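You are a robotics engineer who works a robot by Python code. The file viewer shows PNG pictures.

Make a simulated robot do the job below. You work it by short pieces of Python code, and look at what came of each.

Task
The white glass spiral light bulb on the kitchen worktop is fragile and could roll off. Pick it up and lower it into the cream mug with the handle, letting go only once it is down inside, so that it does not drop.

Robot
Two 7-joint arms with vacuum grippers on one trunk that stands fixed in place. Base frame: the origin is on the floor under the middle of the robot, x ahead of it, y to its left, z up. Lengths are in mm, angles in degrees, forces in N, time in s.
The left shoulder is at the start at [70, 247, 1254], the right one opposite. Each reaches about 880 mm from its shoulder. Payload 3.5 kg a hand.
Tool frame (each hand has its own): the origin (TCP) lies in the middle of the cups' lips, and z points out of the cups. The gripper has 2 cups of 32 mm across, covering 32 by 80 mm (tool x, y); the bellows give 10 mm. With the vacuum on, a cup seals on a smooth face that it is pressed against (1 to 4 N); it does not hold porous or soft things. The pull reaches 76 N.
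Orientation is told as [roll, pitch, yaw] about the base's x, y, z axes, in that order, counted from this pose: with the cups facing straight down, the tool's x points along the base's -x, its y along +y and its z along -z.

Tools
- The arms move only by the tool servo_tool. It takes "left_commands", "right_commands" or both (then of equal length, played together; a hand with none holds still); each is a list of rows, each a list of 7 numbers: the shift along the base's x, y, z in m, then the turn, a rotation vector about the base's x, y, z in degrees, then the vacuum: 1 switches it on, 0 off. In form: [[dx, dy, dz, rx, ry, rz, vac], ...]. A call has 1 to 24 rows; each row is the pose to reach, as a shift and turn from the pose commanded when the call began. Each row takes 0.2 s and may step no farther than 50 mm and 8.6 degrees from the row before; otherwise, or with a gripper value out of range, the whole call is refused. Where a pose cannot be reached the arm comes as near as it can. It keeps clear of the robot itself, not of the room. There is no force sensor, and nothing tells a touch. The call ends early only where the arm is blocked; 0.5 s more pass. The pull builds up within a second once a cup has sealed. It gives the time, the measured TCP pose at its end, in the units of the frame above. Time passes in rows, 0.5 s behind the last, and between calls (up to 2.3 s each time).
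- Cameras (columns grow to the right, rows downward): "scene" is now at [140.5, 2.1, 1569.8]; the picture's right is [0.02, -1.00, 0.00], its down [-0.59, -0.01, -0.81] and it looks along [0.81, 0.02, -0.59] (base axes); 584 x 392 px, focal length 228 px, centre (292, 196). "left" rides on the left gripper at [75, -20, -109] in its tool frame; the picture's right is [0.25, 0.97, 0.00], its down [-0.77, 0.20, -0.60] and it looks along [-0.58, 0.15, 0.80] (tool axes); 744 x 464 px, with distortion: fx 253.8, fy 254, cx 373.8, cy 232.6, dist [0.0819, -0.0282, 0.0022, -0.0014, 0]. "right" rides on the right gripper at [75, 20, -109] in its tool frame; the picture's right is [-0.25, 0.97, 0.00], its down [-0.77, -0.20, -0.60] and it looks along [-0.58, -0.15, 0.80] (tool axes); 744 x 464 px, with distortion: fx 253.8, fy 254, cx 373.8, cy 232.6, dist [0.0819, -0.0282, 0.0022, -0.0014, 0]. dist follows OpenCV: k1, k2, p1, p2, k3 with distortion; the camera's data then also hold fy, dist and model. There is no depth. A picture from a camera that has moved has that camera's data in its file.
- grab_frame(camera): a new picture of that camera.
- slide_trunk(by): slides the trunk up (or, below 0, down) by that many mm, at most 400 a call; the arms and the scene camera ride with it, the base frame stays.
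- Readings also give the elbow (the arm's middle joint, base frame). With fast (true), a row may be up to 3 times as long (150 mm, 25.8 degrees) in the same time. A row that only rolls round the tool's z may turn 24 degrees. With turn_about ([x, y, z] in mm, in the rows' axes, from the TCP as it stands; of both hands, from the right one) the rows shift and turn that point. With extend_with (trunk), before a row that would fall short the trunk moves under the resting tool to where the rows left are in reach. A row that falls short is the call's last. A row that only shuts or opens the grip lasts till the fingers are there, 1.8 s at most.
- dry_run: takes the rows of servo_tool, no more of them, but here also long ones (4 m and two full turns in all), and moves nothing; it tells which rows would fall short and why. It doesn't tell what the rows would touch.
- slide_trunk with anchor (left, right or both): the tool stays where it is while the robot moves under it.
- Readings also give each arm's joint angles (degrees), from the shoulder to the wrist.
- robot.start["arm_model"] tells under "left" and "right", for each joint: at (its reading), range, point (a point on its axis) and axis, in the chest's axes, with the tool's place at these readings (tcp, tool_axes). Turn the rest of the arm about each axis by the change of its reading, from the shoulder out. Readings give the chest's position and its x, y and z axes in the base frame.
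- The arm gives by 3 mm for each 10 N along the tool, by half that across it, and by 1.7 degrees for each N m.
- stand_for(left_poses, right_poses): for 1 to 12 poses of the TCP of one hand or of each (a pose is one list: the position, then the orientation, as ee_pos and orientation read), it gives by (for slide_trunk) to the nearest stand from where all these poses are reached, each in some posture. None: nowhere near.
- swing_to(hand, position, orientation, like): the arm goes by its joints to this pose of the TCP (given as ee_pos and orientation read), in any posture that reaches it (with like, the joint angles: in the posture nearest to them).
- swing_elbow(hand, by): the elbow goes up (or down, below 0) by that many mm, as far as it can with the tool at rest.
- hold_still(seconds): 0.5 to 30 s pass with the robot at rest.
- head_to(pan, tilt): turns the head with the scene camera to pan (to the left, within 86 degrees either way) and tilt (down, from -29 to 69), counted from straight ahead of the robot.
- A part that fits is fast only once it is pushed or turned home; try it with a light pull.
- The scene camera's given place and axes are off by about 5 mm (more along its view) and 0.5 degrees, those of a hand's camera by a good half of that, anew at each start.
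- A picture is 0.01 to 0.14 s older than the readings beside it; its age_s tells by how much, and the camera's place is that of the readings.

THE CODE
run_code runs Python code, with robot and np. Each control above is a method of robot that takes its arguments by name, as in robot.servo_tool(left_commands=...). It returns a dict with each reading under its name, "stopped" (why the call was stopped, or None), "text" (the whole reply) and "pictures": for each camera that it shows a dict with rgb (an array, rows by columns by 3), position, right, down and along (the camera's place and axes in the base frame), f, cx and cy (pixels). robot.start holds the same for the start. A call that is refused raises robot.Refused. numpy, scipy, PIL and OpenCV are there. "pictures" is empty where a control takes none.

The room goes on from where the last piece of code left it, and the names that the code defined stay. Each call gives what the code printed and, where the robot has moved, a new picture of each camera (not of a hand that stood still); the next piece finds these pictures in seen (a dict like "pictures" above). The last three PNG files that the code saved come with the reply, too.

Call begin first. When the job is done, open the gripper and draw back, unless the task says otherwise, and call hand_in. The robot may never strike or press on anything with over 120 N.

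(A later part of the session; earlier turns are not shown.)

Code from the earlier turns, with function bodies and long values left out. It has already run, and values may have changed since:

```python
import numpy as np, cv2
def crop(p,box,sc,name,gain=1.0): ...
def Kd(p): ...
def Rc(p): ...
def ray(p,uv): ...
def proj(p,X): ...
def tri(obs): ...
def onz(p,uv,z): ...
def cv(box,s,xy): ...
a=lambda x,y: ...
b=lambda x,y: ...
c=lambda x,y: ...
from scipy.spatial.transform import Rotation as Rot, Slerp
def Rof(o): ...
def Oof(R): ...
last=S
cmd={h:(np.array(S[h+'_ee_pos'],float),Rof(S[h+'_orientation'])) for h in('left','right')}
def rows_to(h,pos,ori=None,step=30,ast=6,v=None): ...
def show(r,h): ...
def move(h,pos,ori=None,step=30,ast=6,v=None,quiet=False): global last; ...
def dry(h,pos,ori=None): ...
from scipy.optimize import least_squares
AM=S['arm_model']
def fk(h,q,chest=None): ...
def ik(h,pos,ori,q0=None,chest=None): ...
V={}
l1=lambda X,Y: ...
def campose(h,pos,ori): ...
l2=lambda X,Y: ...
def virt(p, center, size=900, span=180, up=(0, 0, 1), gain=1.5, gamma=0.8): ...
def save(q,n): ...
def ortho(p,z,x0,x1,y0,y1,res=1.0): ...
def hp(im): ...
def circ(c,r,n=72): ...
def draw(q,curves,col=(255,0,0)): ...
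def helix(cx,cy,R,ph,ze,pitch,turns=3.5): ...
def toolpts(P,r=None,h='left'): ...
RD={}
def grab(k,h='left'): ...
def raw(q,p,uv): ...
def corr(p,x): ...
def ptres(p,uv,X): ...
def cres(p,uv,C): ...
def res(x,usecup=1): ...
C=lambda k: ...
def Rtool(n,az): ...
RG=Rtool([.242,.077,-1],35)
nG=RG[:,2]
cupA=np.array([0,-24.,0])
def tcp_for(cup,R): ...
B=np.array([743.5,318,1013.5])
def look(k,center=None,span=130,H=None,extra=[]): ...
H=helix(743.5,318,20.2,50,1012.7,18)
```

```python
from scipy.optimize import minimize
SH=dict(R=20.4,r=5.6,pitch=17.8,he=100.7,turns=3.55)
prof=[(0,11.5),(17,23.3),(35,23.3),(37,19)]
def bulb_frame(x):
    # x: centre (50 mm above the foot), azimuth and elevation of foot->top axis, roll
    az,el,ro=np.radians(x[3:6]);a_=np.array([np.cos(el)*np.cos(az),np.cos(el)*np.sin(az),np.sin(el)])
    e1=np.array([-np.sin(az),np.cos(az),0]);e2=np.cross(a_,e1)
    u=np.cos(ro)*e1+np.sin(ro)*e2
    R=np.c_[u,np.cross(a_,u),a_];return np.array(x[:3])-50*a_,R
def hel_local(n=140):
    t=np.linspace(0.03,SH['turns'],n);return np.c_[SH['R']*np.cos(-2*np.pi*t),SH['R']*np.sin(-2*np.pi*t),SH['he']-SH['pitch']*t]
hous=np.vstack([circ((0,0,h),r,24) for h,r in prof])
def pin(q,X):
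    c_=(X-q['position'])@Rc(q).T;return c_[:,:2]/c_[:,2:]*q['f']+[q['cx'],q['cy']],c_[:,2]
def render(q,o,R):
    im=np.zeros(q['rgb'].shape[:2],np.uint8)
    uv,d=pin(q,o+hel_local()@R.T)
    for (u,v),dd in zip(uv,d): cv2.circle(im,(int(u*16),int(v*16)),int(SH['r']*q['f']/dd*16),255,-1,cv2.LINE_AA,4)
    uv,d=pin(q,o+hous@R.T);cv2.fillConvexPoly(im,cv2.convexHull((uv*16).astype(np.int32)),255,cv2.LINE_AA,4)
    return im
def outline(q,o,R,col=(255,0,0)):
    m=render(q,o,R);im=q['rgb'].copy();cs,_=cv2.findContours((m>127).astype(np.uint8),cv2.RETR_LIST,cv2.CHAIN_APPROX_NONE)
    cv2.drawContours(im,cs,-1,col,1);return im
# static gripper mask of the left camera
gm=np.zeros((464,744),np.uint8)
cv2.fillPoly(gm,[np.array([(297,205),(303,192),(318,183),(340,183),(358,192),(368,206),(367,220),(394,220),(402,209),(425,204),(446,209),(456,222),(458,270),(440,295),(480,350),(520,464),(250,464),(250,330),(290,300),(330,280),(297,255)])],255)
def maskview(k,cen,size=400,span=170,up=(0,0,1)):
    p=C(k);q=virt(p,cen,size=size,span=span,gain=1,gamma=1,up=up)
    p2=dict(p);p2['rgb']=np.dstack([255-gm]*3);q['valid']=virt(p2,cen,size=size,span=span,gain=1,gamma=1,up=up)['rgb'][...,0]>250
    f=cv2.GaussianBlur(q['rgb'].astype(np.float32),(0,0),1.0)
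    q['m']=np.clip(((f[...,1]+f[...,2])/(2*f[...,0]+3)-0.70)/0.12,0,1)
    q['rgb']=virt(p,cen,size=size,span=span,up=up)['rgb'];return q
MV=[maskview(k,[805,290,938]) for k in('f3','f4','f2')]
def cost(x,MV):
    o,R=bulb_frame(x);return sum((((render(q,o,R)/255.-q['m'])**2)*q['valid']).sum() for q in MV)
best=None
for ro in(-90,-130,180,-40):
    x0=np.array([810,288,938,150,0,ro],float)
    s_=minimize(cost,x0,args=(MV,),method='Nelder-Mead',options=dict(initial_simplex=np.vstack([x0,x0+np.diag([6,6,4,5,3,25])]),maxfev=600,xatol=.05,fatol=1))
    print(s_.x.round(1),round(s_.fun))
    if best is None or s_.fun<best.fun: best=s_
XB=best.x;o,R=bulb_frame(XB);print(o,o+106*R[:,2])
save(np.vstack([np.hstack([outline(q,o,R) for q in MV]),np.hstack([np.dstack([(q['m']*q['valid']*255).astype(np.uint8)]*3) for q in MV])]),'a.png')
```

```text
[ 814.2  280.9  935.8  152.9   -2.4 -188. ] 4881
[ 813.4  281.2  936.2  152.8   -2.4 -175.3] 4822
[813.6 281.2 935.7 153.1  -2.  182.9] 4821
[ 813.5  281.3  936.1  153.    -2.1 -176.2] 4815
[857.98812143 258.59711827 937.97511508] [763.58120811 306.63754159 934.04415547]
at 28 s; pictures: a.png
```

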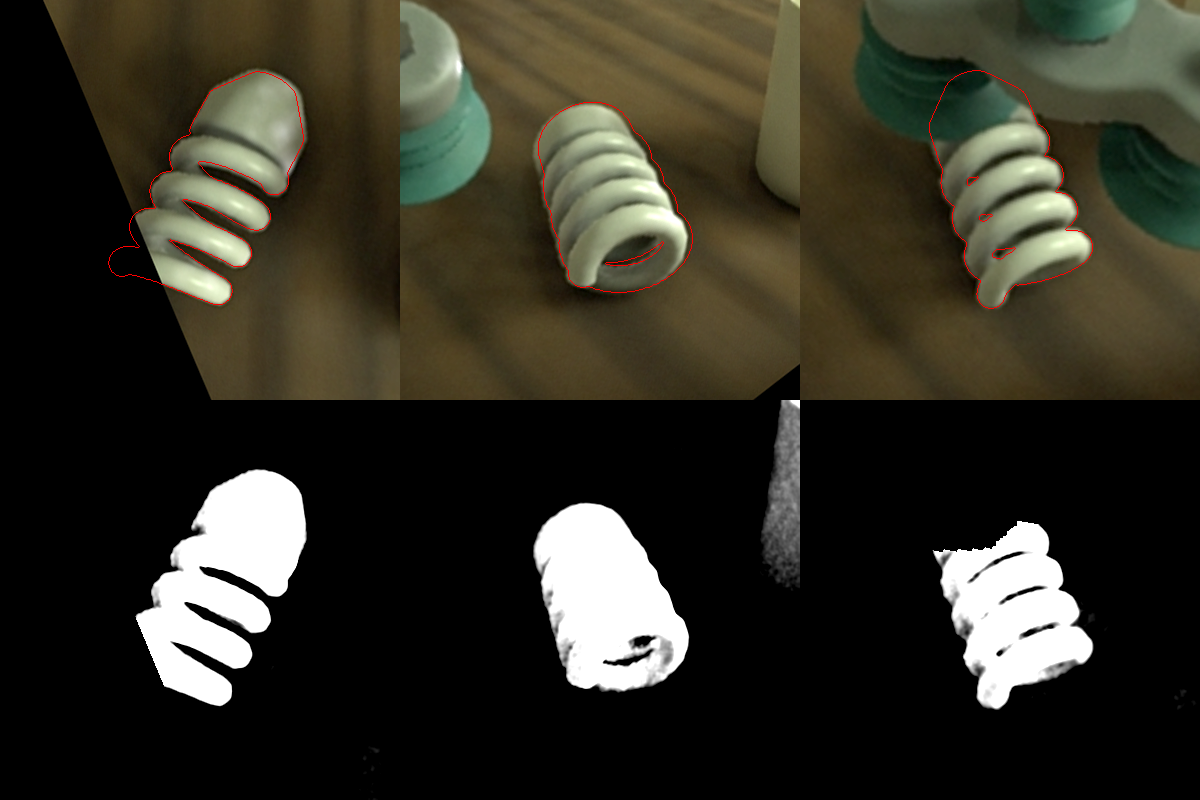

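```python
def unit(v): v=np.array(v,float);return v/np.linalg.norm(v)
oB,RB=bulb_frame([813.5,281.3,937.3,153,-1,-176]);aB=RB[:,2]
def side_grip(o,a_,h,roll=0,tilt=0,rad=26):
    side=unit(np.cross([0,0,1],a_));up=np.cross(a_,side)
    n=np.cos(np.radians(roll))*up+np.sin(np.radians(roll))*side
    cup=o+h*a_+rad*n
    z=-n*np.cos(np.radians(tilt))-a_*np.sin(np.radians(tilt));y=unit(a_-z*(a_@z))
    return cup,np.c_[np.cross(y,z),y,z]
def segd(p,a_,b_):
    t=np.clip((p-a_)@(b_-a_)/((b_-a_)@(b_-a_)),0,1);return np.linalg.norm(p-a_-t*(b_-a_))
JAR=np.vstack([circ((606,201,z),52,36) for z in(912,960,1010,1050,1093)])
def jarclear(q,chest=None):
    p,R,pts=fk('left',q,chest);ch=[pts[1],pts[3],pts[4],pts[5],p]
    d=[min(segd(j,ch[i],ch[i+1]) for j in JAR) for i in range(4)]
    cam=p+R@[75,-20,-109];return np.round(d+[np.linalg.norm(JAR-cam,axis=1).min()]),cam.round()
for roll,tilt in((0,0),(0,4),(8,2),(12,0),(12,4)):
    cup,R=side_grip(oB,aB,93,roll,tilt);t=tcp_for(cup,R)
    for cz in(1254,1200):
        ch=[-.9,.4,cz];q,e=ik('left',t,R,q0=[100,5,0,25,0,-70,60],chest=ch);print(roll,tilt,cz,t.round(),Oof(R).round(1),q,e,jarclear(q,ch))
def final_pose(az,lean=14,h=93,s0=13.7,dz=0,tilt=0):
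    s=np.array([np.cos(np.radians(az)),np.sin(np.radians(az)),0]);f=np.radians(lean);up=np.array([0,0,1.])
    a_=-np.sin(f)*s+np.cos(f)*up;n=np.cos(f)*s+np.sin(f)*up
    o=np.array([767.4,162.2,916+11.5*np.sin(f)+dz])+s0*s
    cup=o+h*a_+26*n
    z=-n*np.cos(np.radians(tilt))-a_*np.sin(np.radians(tilt));y=unit(a_-z*(a_@z))
    return cup,np.c_[np.cross(y,z),y,z]
for az in(100,110,120,130):
    cup,R=final_pose(az);t=tcp_for(cup,R)
    q,e=ik('left',t,R,q0=[100,20,-30,50,-30,0,60]);print(az,t.round(),Oof(R).round(1),q,e,jarclear(q))
```

```text
0 0 1254 [753. 312. 962.] [-1.  0. 63.] [ 90.    5.7   0.2  17.6  -1.  -71.6  58.2] 0.0 (array([196., 105., 112., 131.,  85.]), array([ 735.,  237., 1071.]))
0 0 1200 [753. 312. 962.] [-1.  0. 63.] [ 99.    5.7  -0.7  26.9  -1.2 -71.2  58.4] 0.0 (array([197., 106., 113., 132.,  85.]), array([ 735.,  237., 1071.]))
0 4 1254 [753. 312. 960.] [-5.  0. 63.] [ 96.5   6.8   0.9  31.6  -2.2 -60.7  58.2] 0.0 (array([227., 118., 119., 128.,  80.]), array([ 729.,  240., 1071.]))
0 4 1200 [753. 312. 960.] [-5.  0. 63.] [103.4   6.8   0.3  36.5  -2.  -62.6  58.2] 0.0 (array([221., 115., 116., 128.,  80.]), array([ 729.,  240., 1071.]))
8 2 1254 [752. 309. 961.] [-3.  -8.  63.1] [ 99.8   2.   -4.6  39.2   2.1 -54.1  58.6] 0.0 (array([236., 104., 102., 108.,  68.]), array([ 724.,  222., 1059.]))
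8 2 1200 [752. 309. 961.] [-3.  -8.  63.1] [106.3   1.8  -5.   43.1   2.  -56.6  58.3] 0.0 (array([228., 101., 100., 109.,  69.]), array([ 724.,  223., 1059.]))
12 0 1254 [751. 307. 962.] [ -1.  -12.   63.2] [ 99.9  -0.8  -7.4  40.    4.7 -53.5  59. ] 0.0 (array([234.,  97.,  94., 100.,  67.]), array([ 724.,  213., 1053.]))
12 0 1200 [751. 307. 962.] [ -1.  -12.   63.2] [106.4  -1.1  -7.7  44.    4.5 -56.   58.6] 0.0 (array([226.,  94.,  92., 100.,  67.]), array([ 724.,  213., 1053.]))
12 4 1254 [751. 307. 960.] [ -5.  -12.   63.2] [102.7   0.3  -5.7  46.3   3.9 -46.2  58.6] 0.0 (array([250., 100.,  93.,  96.,  61.]), array([ 717.,  217., 1053.]))
12 4 1200 [751. 307. 960.] [ -5.  -12.   63.2] [109.   -0.   -6.   49.8   3.7 -49.1  58.2] 0.0 (array([242.,  96.,  91.,  95.,  60.]), array([ 717.,  217., 1052.]))
100 [ 766.  173. 1039.] [  76.    0. -170.] [ 77.5  15.7  79.5  14.4   5.1 -78.3 161.9] 0.0 (array([189.,  96., 110., 101., 182.]), array([ 820.,  295., 1046.]))
110 [ 764.  172. 1039.] [  76.    0. -160.] [ 79.2  30.4  77.4  46.   -3.9 -52.1 171. ] 0.0 (array([263., 115., 113.,  87., 163.]), array([ 796.,  301., 1045.]))
120 [ 762.  171. 1039.] [  76.    0. -150.] [ 79.   36.4  79.5  60.3  -2.6 -34.2 171. ] 0.0 (array([297., 110.,  93.,  70., 143.]), array([ 772.,  304., 1046.]))
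130 [ 761.  170. 1039.] [  76.    0. -140.] [ 77.  -22.  -95.6  61.4 -56.9  86.4 -61.7] 0.0 (array([180.,  63.,  52.,  50., 122.]), array([ 747.,  304., 1045.]))
at 28 s; pictures: none, as the robot has not moved
```

```python
def ik3(h,pos,Rt,j3,chest=None,tries=4):
    m=AM[h];rg=np.array(m['range']);idx=[0,1,3,4,5,6];rs=np.random.RandomState(0)
    def f(x):
        q=np.insert(x,2,j3);p,R,_=fk(h,q,chest);return np.r_[p-pos,Rot.from_matrix(R@Rt.T).as_rotvec(degrees=True)*5]
    for k in range(tries):
        x=np.array([90,20,45,-30,-30,[100,-80,0,150][k]],float)
        s=least_squares(f,x,bounds=(rg[idx,0]+1,rg[idx,1]-1),max_nfev=60)
        if np.linalg.norm(s.fun)<1: return np.insert(s.x,2,j3).round()
    return None
flip=np.diag([-1.,-1,1])
for opt in(1,2):
  for az in(105,115,125):
    cup,R=final_pose(az);t=tcp_for(cup,R)
    if opt==2:R=R@flip
    for j3 in(-60,-20,0,20,40,60):
        q=ik3('left',t,R,j3,tries=2)
        if q is not None: print(opt,az,q,jarclear(q)[0],fk('left',q)[2][3].round())
```

```text
1 115 [ 82.   9. -60.   8. -72.  49. -85.] [204. 130. 111.  81. 156.] [ 414.  329. 1191.]
1 115 [  83.   18.   20.   26.  -68.  -24. -128.] [215. 132. 104.  75. 150.] [ 407.  347. 1184.]
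1 115 [  86.   25.   40.   43.  -48.  -35. -150.] [249. 126. 104.  76. 151.] [ 400.  380. 1208.]
1 125 [  89.   -5.  -60.   42.  -79.   54. -100.] [191. 109.  79.  59. 133.] [ 428.  242. 1233.]
1 125 [  96.    7.  -20.   47.  -73.   19. -121.] [230. 128.  77.  60. 132.] [ 425.  301. 1263.]
1 125 [  97.   15.    0.   52.  -65.    3. -132.] [251. 132.  80.  60. 133.] [ 417.  339. 1266.]
1 125 [  96.   23.   20.   57.  -52.  -10. -146.] [273. 126.  81.  61. 135.] [ 405.  377. 1260.]
1 125 [  93.   30.   40.   62.  -37.  -19. -160.] [291. 112.  75.  59. 130.] [ 391.  408. 1248.]
2 115 [ 82.   9. -60.   8. -72.  49.  94.] [204. 130. 111.  81.  12.] [ 414.  329. 1191.]
2 115 [ 83.  19.  20.  27. -68. -24.  52.] [219. 140. 110.  76.  14.] [ 406.  353. 1184.]
2 115 [ 86.  25.  40.  43. -48. -35.  30.] [249. 126. 104.  76.  12.] [ 400.  380. 1208.]
2 115 [ 84.  31.  60.  51. -25. -41.   9.] [273. 117. 106.  80.   9.] [ 387.  408. 1206.]
2 125 [ 89.  -5. -60.  42. -79.  54.  79.] [191. 109.  79.  60.  19.] [ 428.  242. 1233.]
2 125 [ 96.   7. -20.  47. -73.  19.  59.] [230. 128.  77.  60.  16.] [ 425.  301. 1263.]
2 125 [ 97.  15.   0.  52. -65.   3.  48.] [251. 132.  80.  60.  17.] [ 417.  339. 1266.]
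2 125 [ 96.  23.  20.  57. -52. -10.  34.] [273. 126.  81.  61.  18.] [ 405.  377. 1260.]
2 125 [ 93.  30.  40.  62. -37. -19.  20.] [291. 112.  75.  59.  17.] [ 391.  408. 1248.]
2 125 [ 87.  36.  60.  65. -20. -24.   5.] [306. 110.  80.  62.  16.] [ 374.  435. 1223.]
at 28 s; pictures: none, as the robot has not moved
```

```python
cupG,RG=side_grip(oB,aB,92,6,2);nG=RG[:,2];print(cupG,Oof(RG))
move('left',[735,350,1110],[0,-5,0])
move('left',tcp_for(cupG-nG*130,RG),RG)
move('left',tcp_for(cupG-nG*35,RG),RG,step=15)
def look(k,o=None,R=None,cen=None,span=170,up=(0,0,1)):
    grab(k);RD[k]=last
    o=oB if o is None else o;R=RB if R is None else R
    cen=o+65*R[:,2] if cen is None else cen
    q=virt(C(k),cen,size=800,span=span,up=up);q2=dict(q);q2['rgb']=outline(q,o,R)
    im=draw(q2,[toolpts(circ((0,-24,0),16)),toolpts(circ((0,24,0),16))],(0,255,255))
    save(np.hstack([q['rgb'],im]),'a.png');return q
q=look('g35')
```

```text
[774.44750684 298.14804817 962.42062998] [-3.00550715 -5.99908282 63.10509878]
t 29.9 stopped None left [734.1, 349.5, 1108.4] [-0.4, -5.2, 0.2] J [117.2, 9.2, 1.7, 47.6, 10.9, -63.7, -17.5] elb [402.1, 302.3, 1386.0] chest z 1254.5
t 32.7 stopped None left [739.9, 299.1, 1088.3] [-3.0, -6.1, 63.2] J [112.1, 4.1, 13.6, 41.6, 38.5, -59.9, 28.2] elb [415.6, 265.6, 1361.6] chest z 1254.6
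t 34.6 stopped None left [749.2, 305.1, 994.1] [-2.9, -6.0, 63.0] J [100.9, 4.4, 13.8, 34.9, 33.8, -55.8, 30.6] elb [426.9, 267.5, 1293.1] chest z 1254.6
at 35 s; pictures: scene, left, a.png
```

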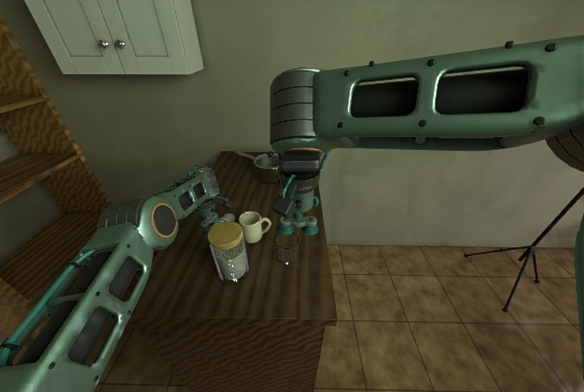

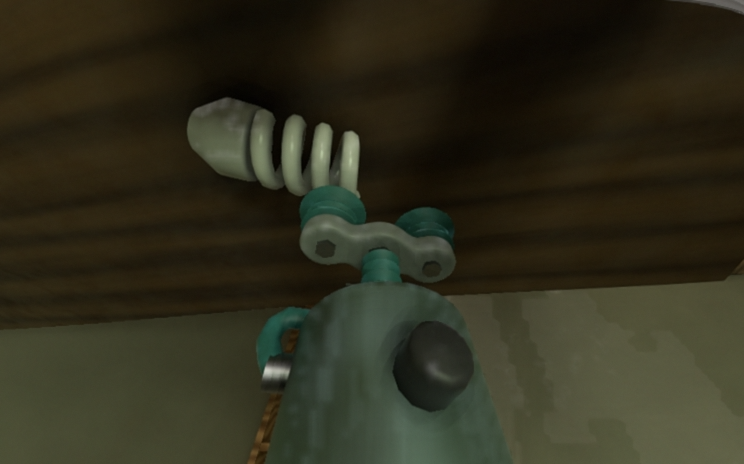

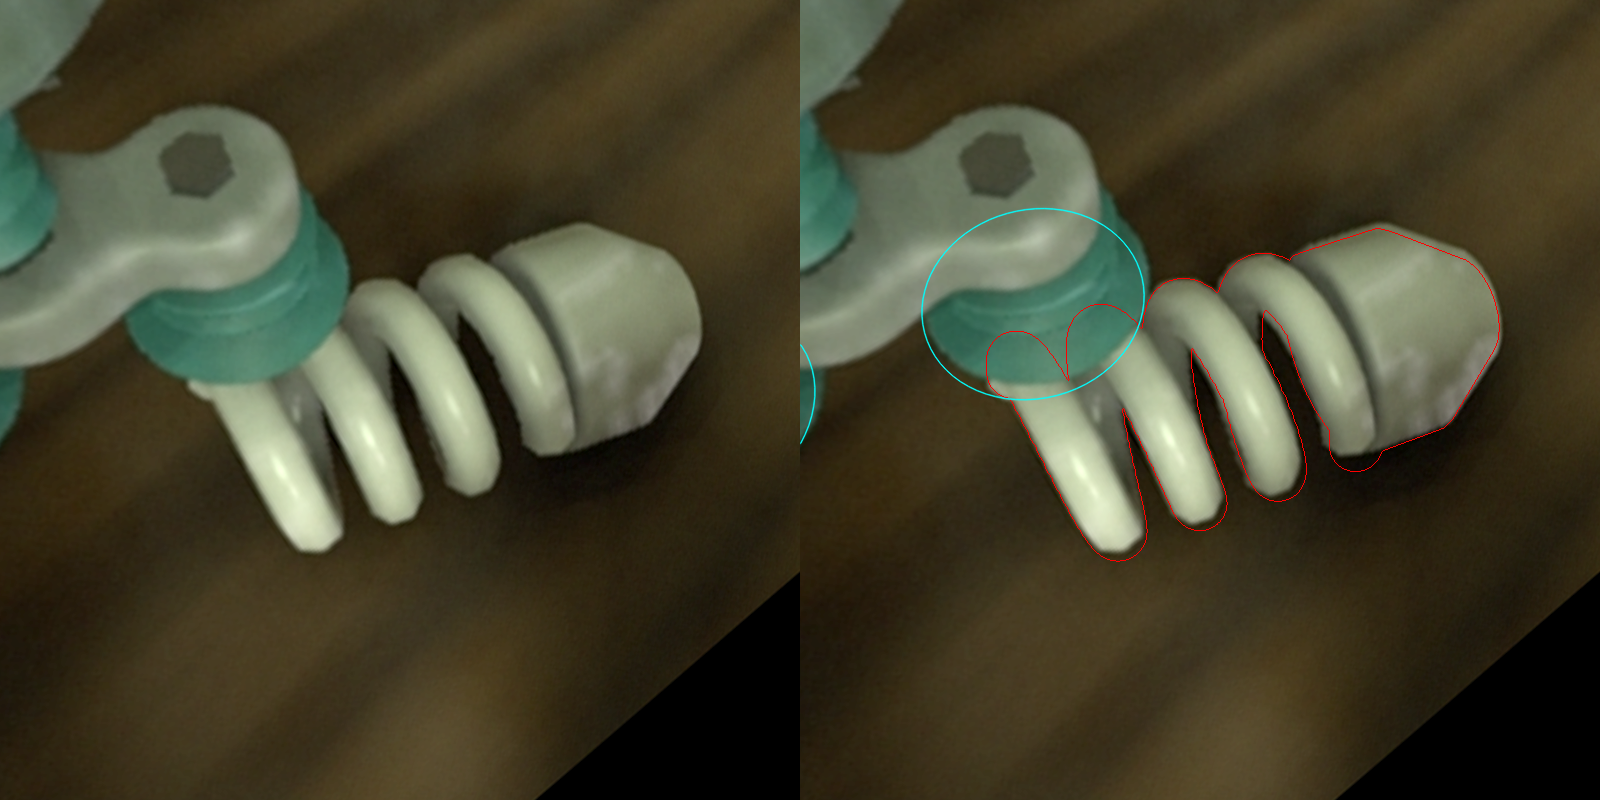

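```python
print(cmd['left'][0])
ims=[]
for d in(10,4,1,-2):
    move('left',tcp_for(cupG-nG*d+[0.3,0.8,0],RG),RG,step=6 if d==10 else 2,v=1)
    p=grab('g%d'%d);RD['g%d'%d]=last
    ims.append(cv2.resize(np.clip(p['rgb'][90:300,180:470]*1.5,0,255).astype(np.uint8),None,fx=3,fy=3,interpolation=cv2.INTER_CUBIC))
save(np.vstack([np.hstack(ims[:2]),np.hstack(ims[2:])]),'b.png')
q=look('gc')
```

```text
[749.84329302 306.67925792 995.92960076]
t 36.8 stopped None left [751.0, 308.3, 968.6] [-2.9, -6.0, 63.0] J [97.1, 4.3, 13.1, 31.4, 31.9, -55.9, 31.5] elb [426.5, 267.3, 1266.1] chest z 1254.6
t 37.9 stopped None left [751.2, 309.4, 962.0] [-2.9, -5.9, 63.0] J [96.0, 4.1, 12.7, 30.2, 31.2, -56.3, 31.8] elb [429.0, 265.2, 1262.9] chest z 1254.6
t 38.7 stopped None left [753.0, 310.5, 960.8] [-2.9, -6.0, 63.0] J [95.4, 4.0, 12.4, 29.3, 30.8, -56.6, 32.1] elb [428.6, 268.1, 1259.1] chest z 1254.6
t 39.3 stopped None left [752.0, 310.5, 958.9] [-2.8, -6.0, 62.9] J [94.9, 4.0, 12.2, 28.7, 30.5, -56.8, 32.3] elb [428.9, 263.2, 1252.4] chest z 1254.6
at 39 s; pictures: scene, left, b.png, a.png
```

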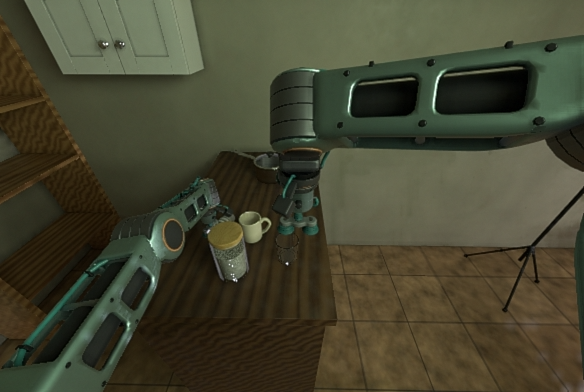

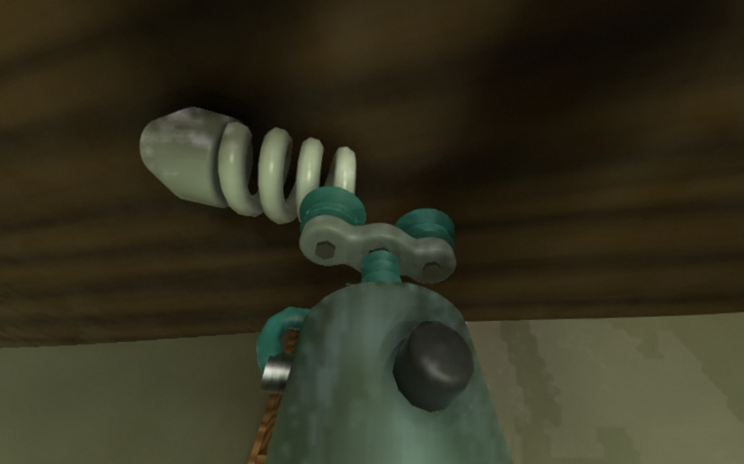

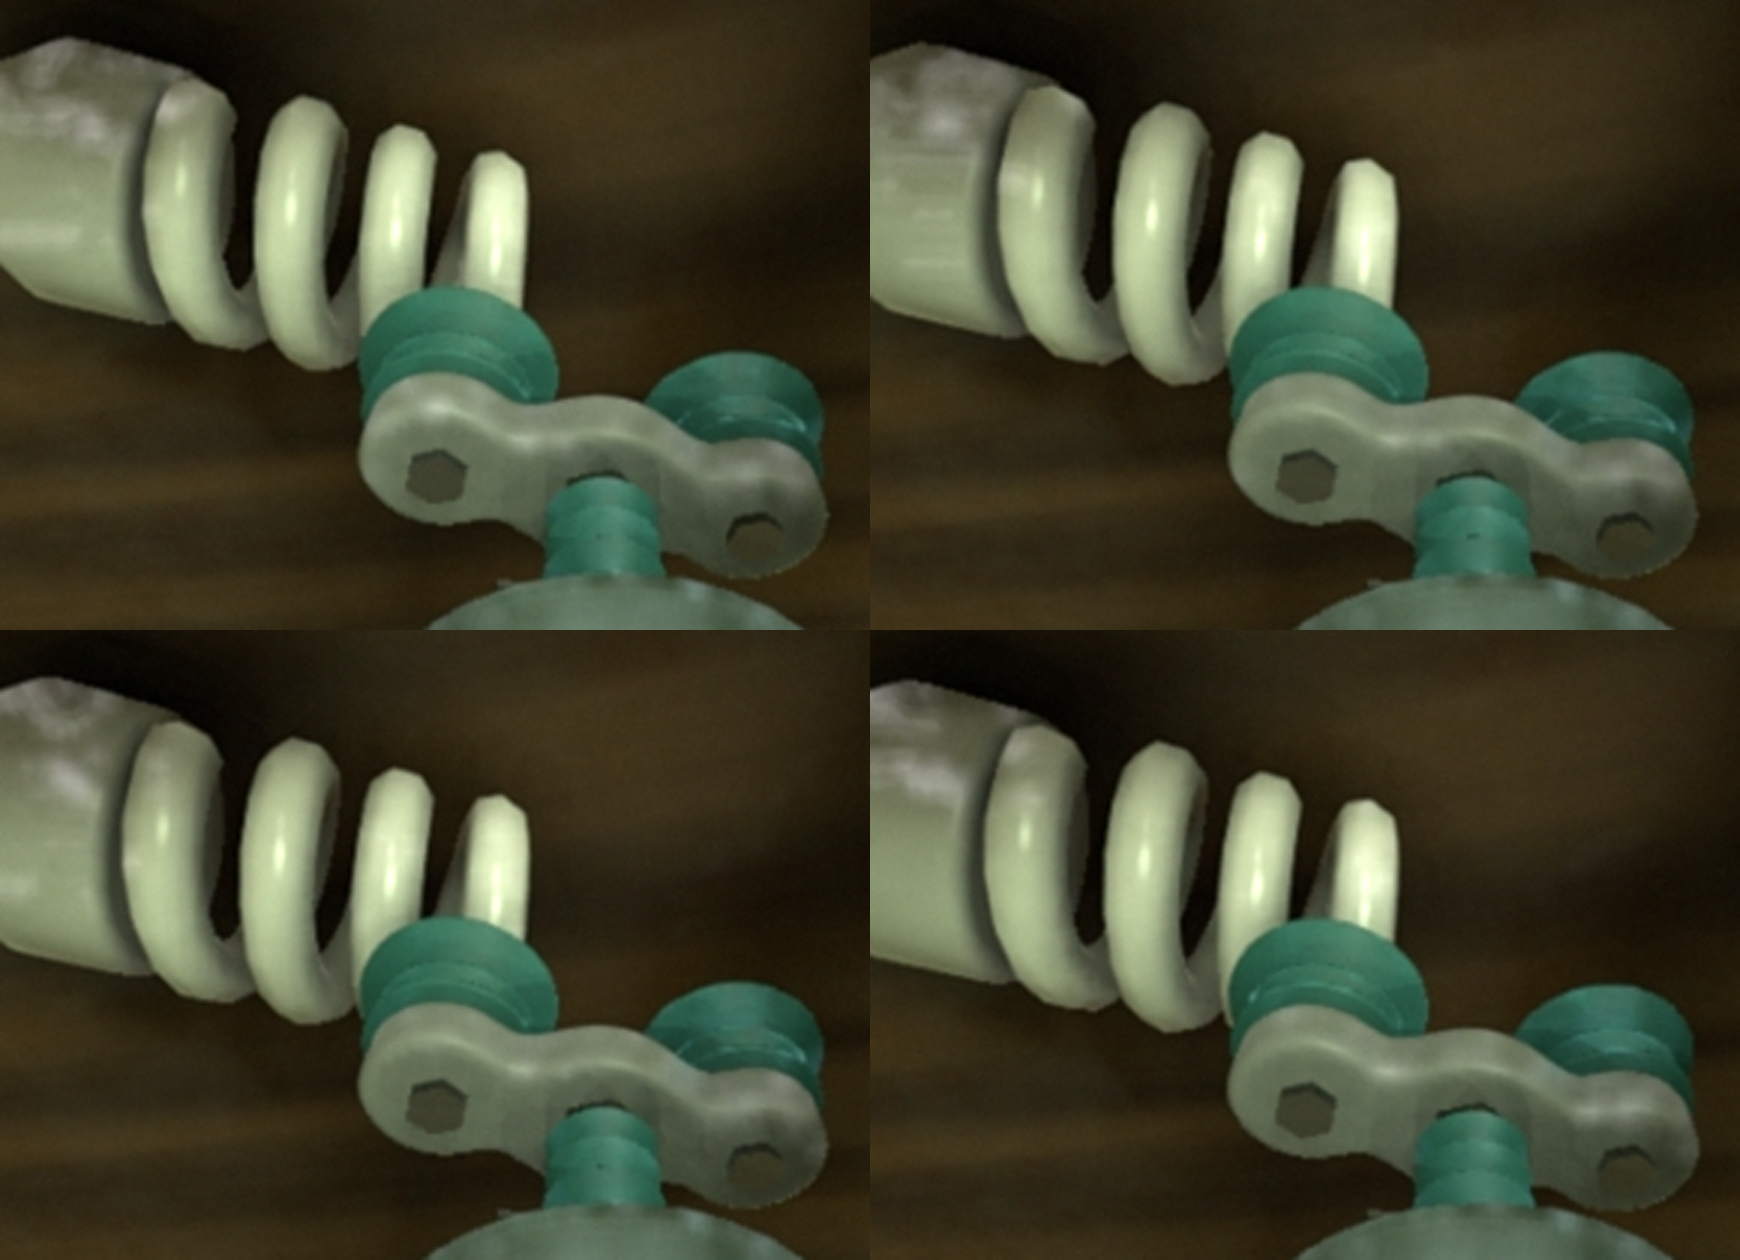

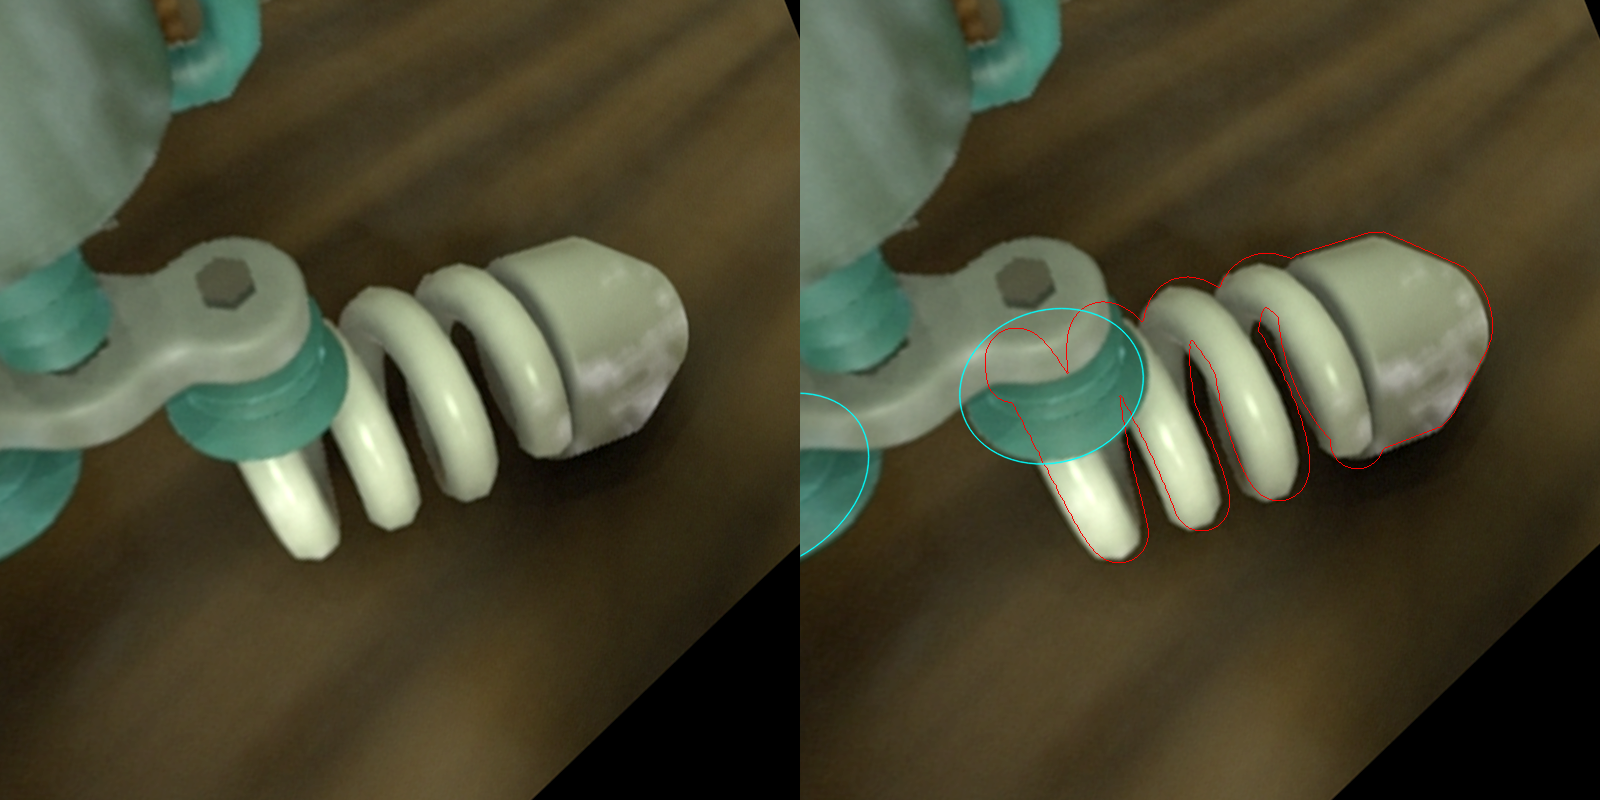

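```python
def gray(p): return cv2.GaussianBlur(p['rgb'].astype(np.float32).mean(2),(0,0),0.8)
def shift(pa,pb,box):
    x0,y0,x1,y1=box;A=gray(pa);Bm=gray(pb)
    m=np.zeros(A.shape,np.uint8);m[y0:y1,x0:x1]=255
    T=cv2.resize(A[y0:y1,x0:x1],None,fx=5,fy=5,interpolation=cv2.INTER_CUBIC);w=14
    I=cv2.resize(Bm[max(0,y0-w):y1+w,x0-w:x1+w],None,fx=5,fy=5,interpolation=cv2.INTER_CUBIC)
    r=cv2.matchTemplate(I,T,cv2.TM_CCOEFF_NORMED);_,mx,_,l=cv2.minMaxLoc(r)
    return round(l[0]/5-w,1),round(l[1]/5-min(w,y0),1),round(mx,2)
BAR=(312,236,340,262);BULB=(215,115,325,180)
for k in('g4','g1','g-2'): print(k,shift(V['g10'],V[k],BAR),shift(V['g10'],V[k],BULB))
move('left',tcp_for(cupG+nG*4+[0.3,0.8,0],RG),RG,step=2,v=1)
robot.hold_still(seconds=1.2);grab('gp');print(shift(V['g10'],V['gp'],BAR),shift(V['g10'],V['gp'],BULB))
move('left',tcp_for(cupG-nG*10+[0.3,0.8,0],RG),RG,step=2.5,v=1)
grab('gl');print(shift(V['g10'],V['gl'],BAR),shift(V['g10'],V['gl'],BULB))
def pair(ks,box=(120,80,470,300),s=2.5,name='b.png'):
    save(np.hstack([cv2.resize(np.clip(V[k]['rgb'][box[1]:box[3],box[0]:box[2]]*1.5,0,255).astype(np.uint8),None,fx=s,fy=s,interpolation=cv2.INTER_CUBIC) for k in ks]),name)
pair(['gp','gl'])
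q=look('gl')
```

```text
g4 (0.0, 0.0, 1.0) (-3.0, 2.8, 0.96)
g1 (0.0, 0.0, 1.0) (-3.8, 5.0, 0.94)
g-2 (-0.4, 1.0, 0.99) (-5.4, 6.2, 0.91)
t 40.0 stopped None left [752.8, 310.5, 956.1] [-2.9, -6.0, 63.0] J [94.6, 4.0, 12.2, 28.5, 30.4, -56.8, 32.4] elb [428.4, 265.4, 1255.3] chest z 1254.6
(-0.4, 4.4, 0.98) (-7.4, 7.6, 0.88)
t 42.8 stopped None left [751.1, 308.7, 969.3] [-2.9, -6.0, 63.0] J [97.1, 4.2, 12.9, 31.3, 31.7, -56.1, 31.7] elb [428.5, 267.0, 1268.2] chest z 1254.6
(0.0, 0.0, 1.0) (0.4, -0.2, 1.0)
at 43 s; pictures: scene, left, b.png, a.png
```

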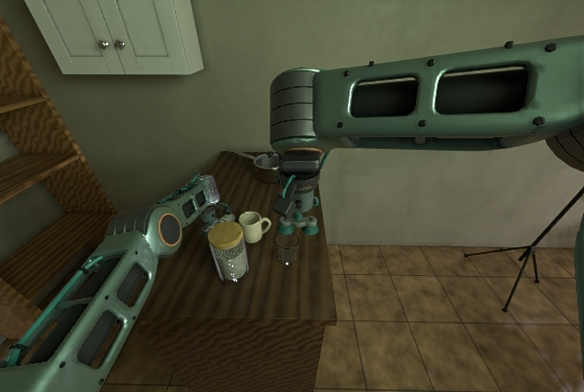

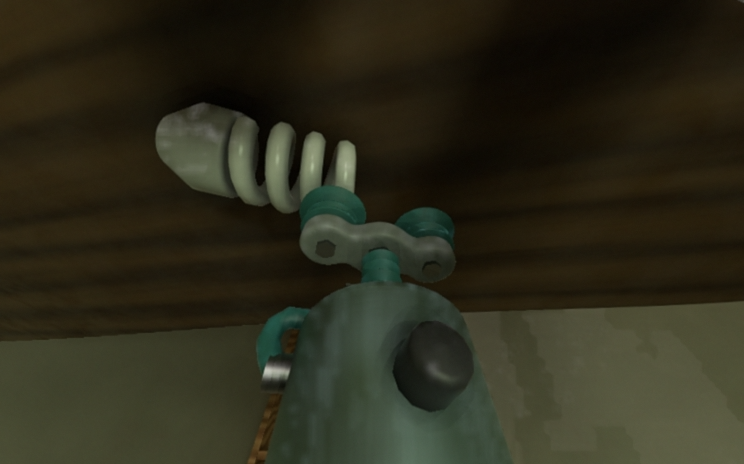

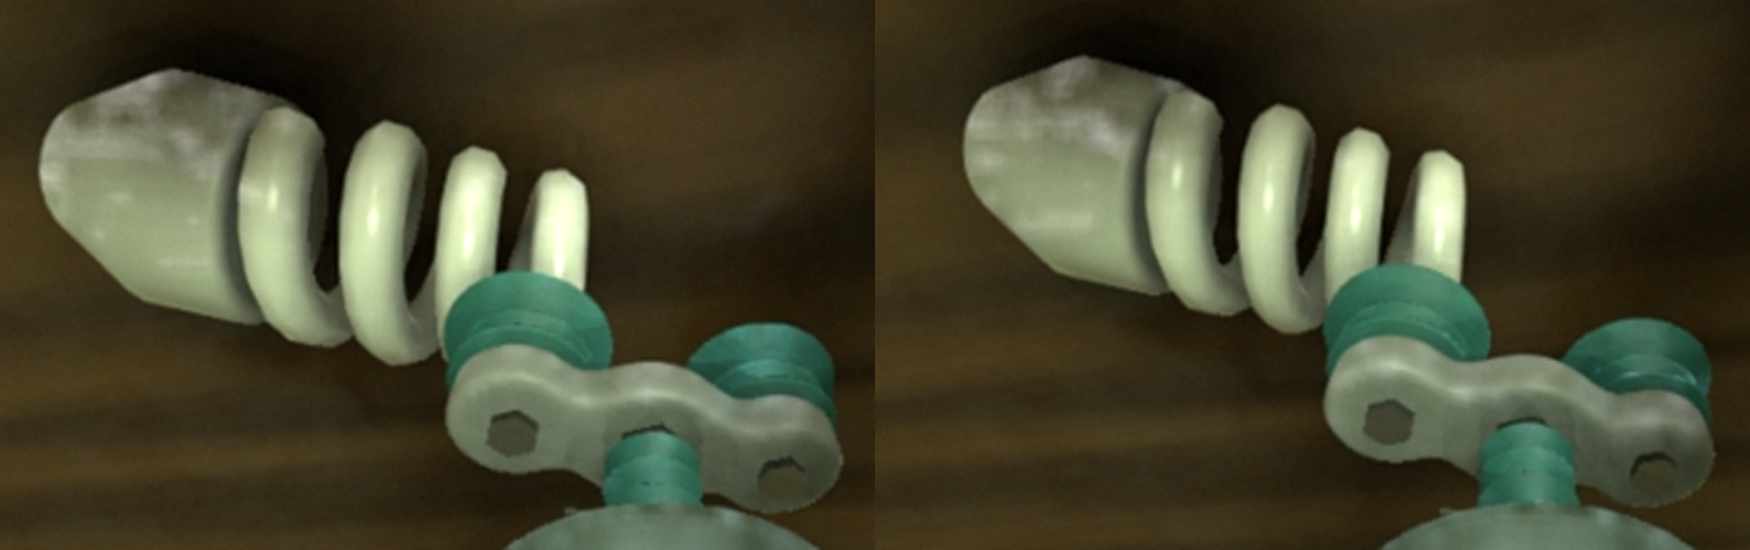

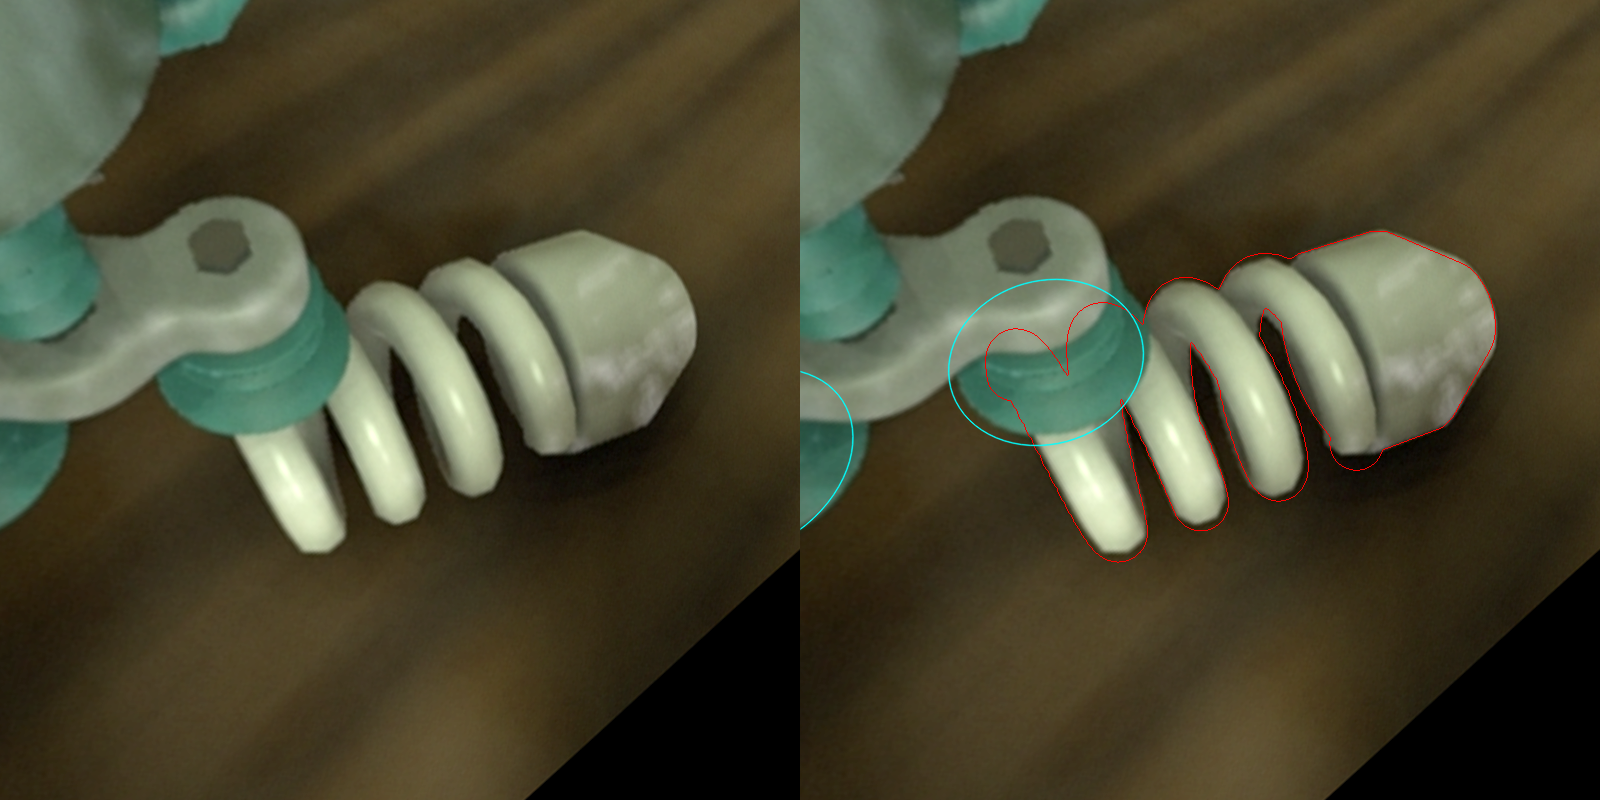

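```python
def attempt(cup,R,press=6,name='t',pre=10,lift=8):
    n=R[:,2];off=np.array([0.3,0.8,0])
    move('left',tcp_for(cup-n*pre+off,R),R,step=5,ast=3,v=1,quiet=True);grab(name+'0')
    move('left',tcp_for(cup+n*press+off,R),R,step=2,v=1)
    robot.hold_still(seconds=1.3);grab(name+'1')
    print('pressed: bar',shift(V['g10'],V[name+'1'],BAR))
    move('left',tcp_for(cup-n*pre+off,R),R,step=2.5,v=1,quiet=True);grab(name+'2')
    print('lifted: bar',shift(V['g10'],V[name+'2'],BAR),'bulb vs before',shift(V[name+'0'],V[name+'2'],BULB),'vs pressed',shift(V[name+'1'],V[name+'2'],BULB))
    pair([name+'0',name+'1',name+'2'],s=1.8)
cupG,RG=side_grip(oB,aB,84.5,6,1);nG=RG[:,2]
print(ik('left',tcp_for(cupG+nG*6,RG),RG))
attempt(cupG,RG,6.5,'t1')
```

```text
(array([ 90.3,   2.2,   5.6,  19.6,  23. , -64.2,  39.3]), 0.0)
t 46.1 stopped None left [759.7, 307.3, 955.7] [-2.2, -6.1, 62.9] J [90.5, 2.1, 8.1, 19.4, 28.4, -63.2, 34.2] elb [428.3, 253.8, 1223.6] chest z 1250.4
pressed: bar (-1.0, 7.0, 0.98)
lifted: bar (0.0, 0.0, 1.0) bulb vs before (-0.8, 1.0, 0.99) vs pressed (8.0, -9.6, 0.93)
at 49 s; pictures: scene, left, b.png
```

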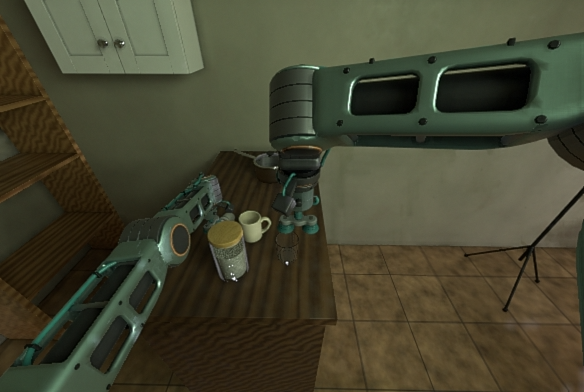

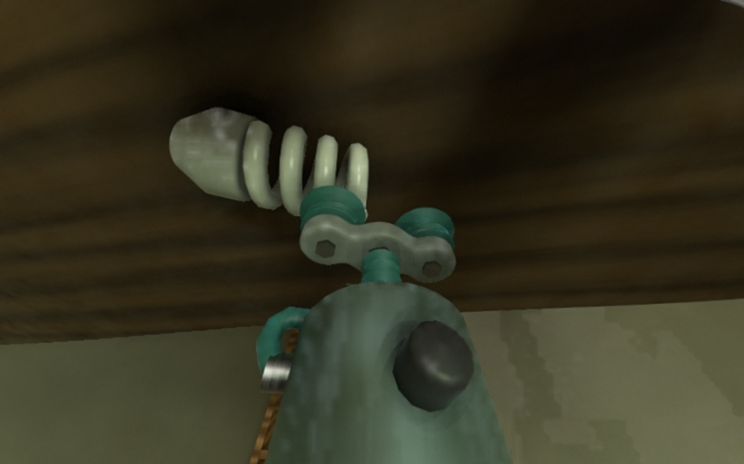

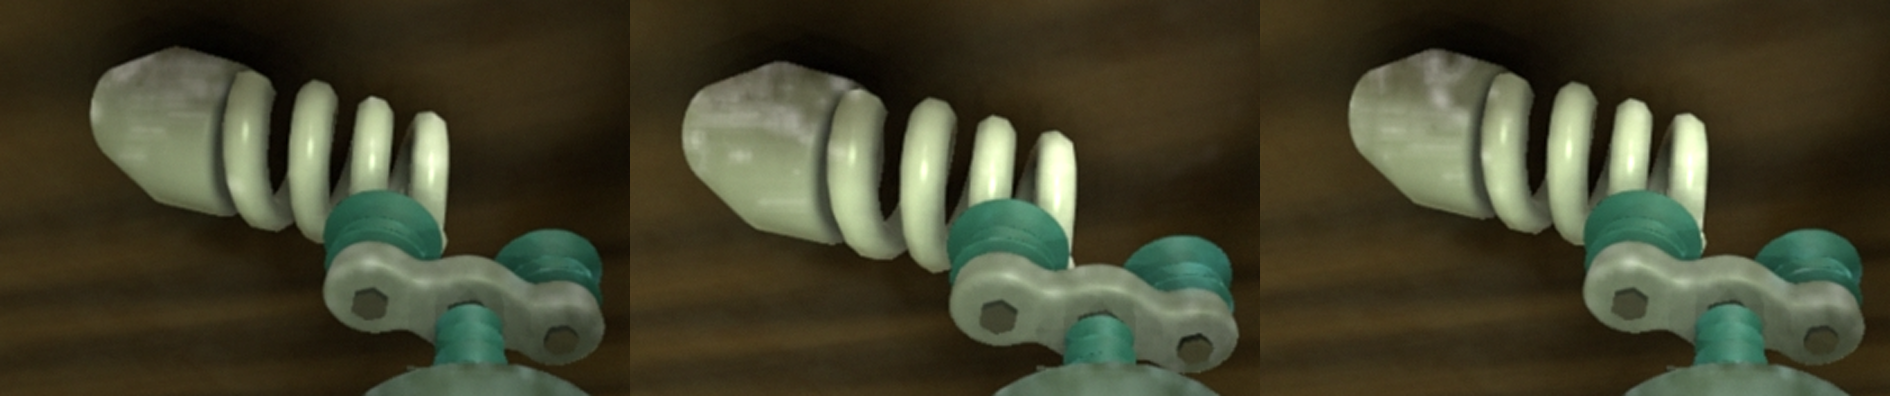

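```python
def barmm(p):
    x0,y0,x1,y1=BAR;A=gray(V['g10']);Bm=gray(p)
    T=cv2.resize(A[y0:y1,x0:x1],None,fx=5,fy=5,interpolation=cv2.INTER_CUBIC)
    I=cv2.resize(Bm[y0-8:y1+24,x0-10:x1+8],None,fx=5,fy=5,interpolation=cv2.INTER_CUBIC)
    r=cv2.matchTemplate(I,T,cv2.TM_CCOEFF_NORMED);_,mx,_,l=cv2.minMaxLoc(r)
    dy=l[1]/5-8
    d=campose('left',[0,0,0],[0,0,0]);zs=np.linspace(-3,14,171)
    v=proj(d,np.c_[np.zeros(171),np.full(171,-24+3.5),27+zs])[:,1];v-=v[30]
    return round(float(np.interp(dy,v,zs)),1),round(mx,2)
def attempt(cup,R,target=8.5,name='t',pre=10,start=3,maxd=13):
    n=R[:,2];off=np.array([0.3,0.8,0])
    move('left',tcp_for(cup-n*pre+off,R),R,step=5,ast=3,v=1,quiet=True);grab(name+'0')
    d=start
    while True:
        r=move('left',tcp_for(cup+n*d+off,R),R,step=2,v=1,quiet=True);bm=barmm(grab(name+'1'));print(d,bm,r['left_ee_pos'])
        if bm[0]>=target-.4 or d>=maxd:break
        d=round(min(maxd,d+min(2,target-bm[0])),1)
    robot.hold_still(seconds=1.3);print('held',barmm(grab(name+'1')))
    move('left',tcp_for(cup-n*pre+off,R),R,step=2.5,v=1,quiet=True);grab(name+'2')
    print('lifted: bar',barmm(V[name+'2']),'bulb vs before',shift(V[name+'0'],V[name+'2'],BULB),'vs pressed',shift(V[name+'1'],V[name+'2'],BULB))
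    pair([name+'0',name+'1',name+'2'],s=1.8)
cupG,RG=side_grip(oB,aB,84.5,8,1);nG=RG[:,2]
attempt(cupG,RG,8.5,'t2')
```

```text
3 (2.0, 0.99) [758.4, 305.6, 957.4]
5 (3.6, 0.99) [759.0, 307.1, 956.1]
7 (4.8, 0.98) [758.3, 307.2, 954.9]
9 (7.4, 0.96) [759.0, 306.2, 952.9]
10.1 (8.0, 0.97) [758.4, 306.8, 952.3]
10.6 (8.6, 0.95) [758.3, 306.8, 952.3]
held (8.7, 0.95)
lifted: bar (0.0, 0.99) bulb vs before (-2.2, 0.0, 1.0) vs pressed (9.0, -10.6, 0.88)
at 58 s; pictures: scene, b.png
```

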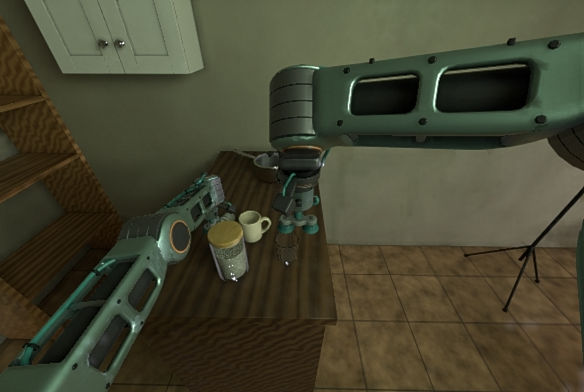

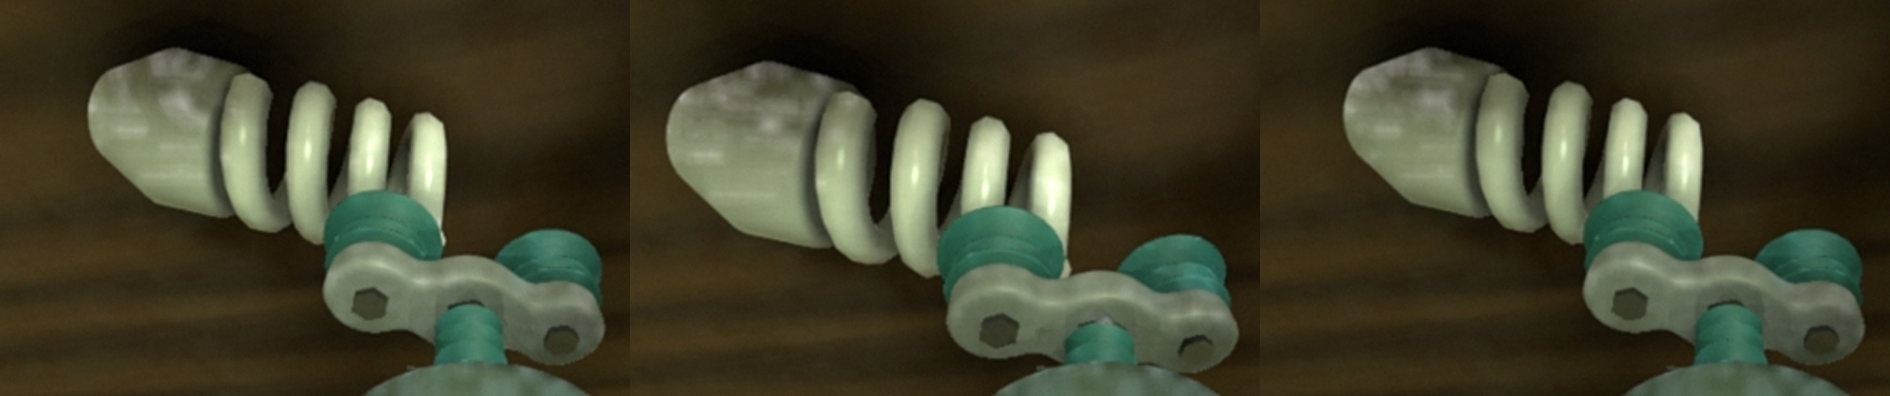

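```python
def fitpose(ks,x0,span=170,fix_z=None,simp=[3,3,2,3,2,15]):
    MVs=[maskview(k,x0[:3],size=300,span=span) for k in ks];x0=np.array(x0,float)
    def f(x):
        pen=0 if fix_z is None else 150*((x[2]-fix_z)**2+(x[4]+1)**2)
        return cost(x,MVs)+pen
    for it in range(2):
        s_=minimize(f,x0,method='Nelder-Mead',options=dict(initial_simplex=np.vstack([x0,x0+np.diag(simp)]),maxfev=500,xatol=.05,fatol=1));x0=s_.x
    o,R=bulb_frame(s_.x);save(np.hstack([cv2.resize(outline(q,o,R),None,fx=2,fy=2) for q in MVs]),'c.png')
    print('pose',s_.x.round(1),round(s_.fun));return s_.x
XB=fitpose(['t22'],[813.5,281.3,937.3,153,-1,-176],fix_z=937.3)
oB,RB=bulb_frame(XB);aB=RB[:,2]
cupG,RG=side_grip(oB,aB,85,2,3);nG=RG[:,2]
move('left',tcp_for(cupG-nG*10,RG),RG,step=5,ast=3)
move('left',tcp_for(cupG+nG*4.5,RG),RG,step=2);print(barmm(grab('d0')))
ah=unit([aB[0],aB[1],0])
move('left',tcp_for(cupG+nG*4.5+ah*15,RG),RG,step=2);print(barmm(grab('d1')),shift(V['d0'],V['d1'],BULB))
pair(['d0','d1'])
```

```text
pose [ 814.1  280.1  937.2  150.9   -1.  -168.6] 567
t 59.0 stopped None left [760.1, 308.2, 969.6] [-3.9, -2.1, 60.9] J [92.2, 4.2, 10.8, 20.1, 26.2, -65.4, 32.1] elb [428.1, 268.5, 1234.5] chest z 1250.9
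t 60.8 stopped None left [760.2, 307.6, 954.6] [-4.0, -2.0, 61.0] J [89.6, 4.1, 9.5, 17.1, 23.1, -66.3, 34.7] elb [426.7, 267.9, 1216.8] chest z 1251.0
(3.5, 0.99)
t 62.8 stopped None left [747.0, 317.4, 955.2] [-4.0, -2.1, 60.9] J [95.3, 6.6, 15.8, 29.4, 30.6, -57.6, 27.9] elb [427.3, 277.4, 1255.8] chest z 1250.9
(2.5, 0.97) (7.2, 1.6, 0.9)
at 63 s; pictures: scene, left, c.png, b.png
```

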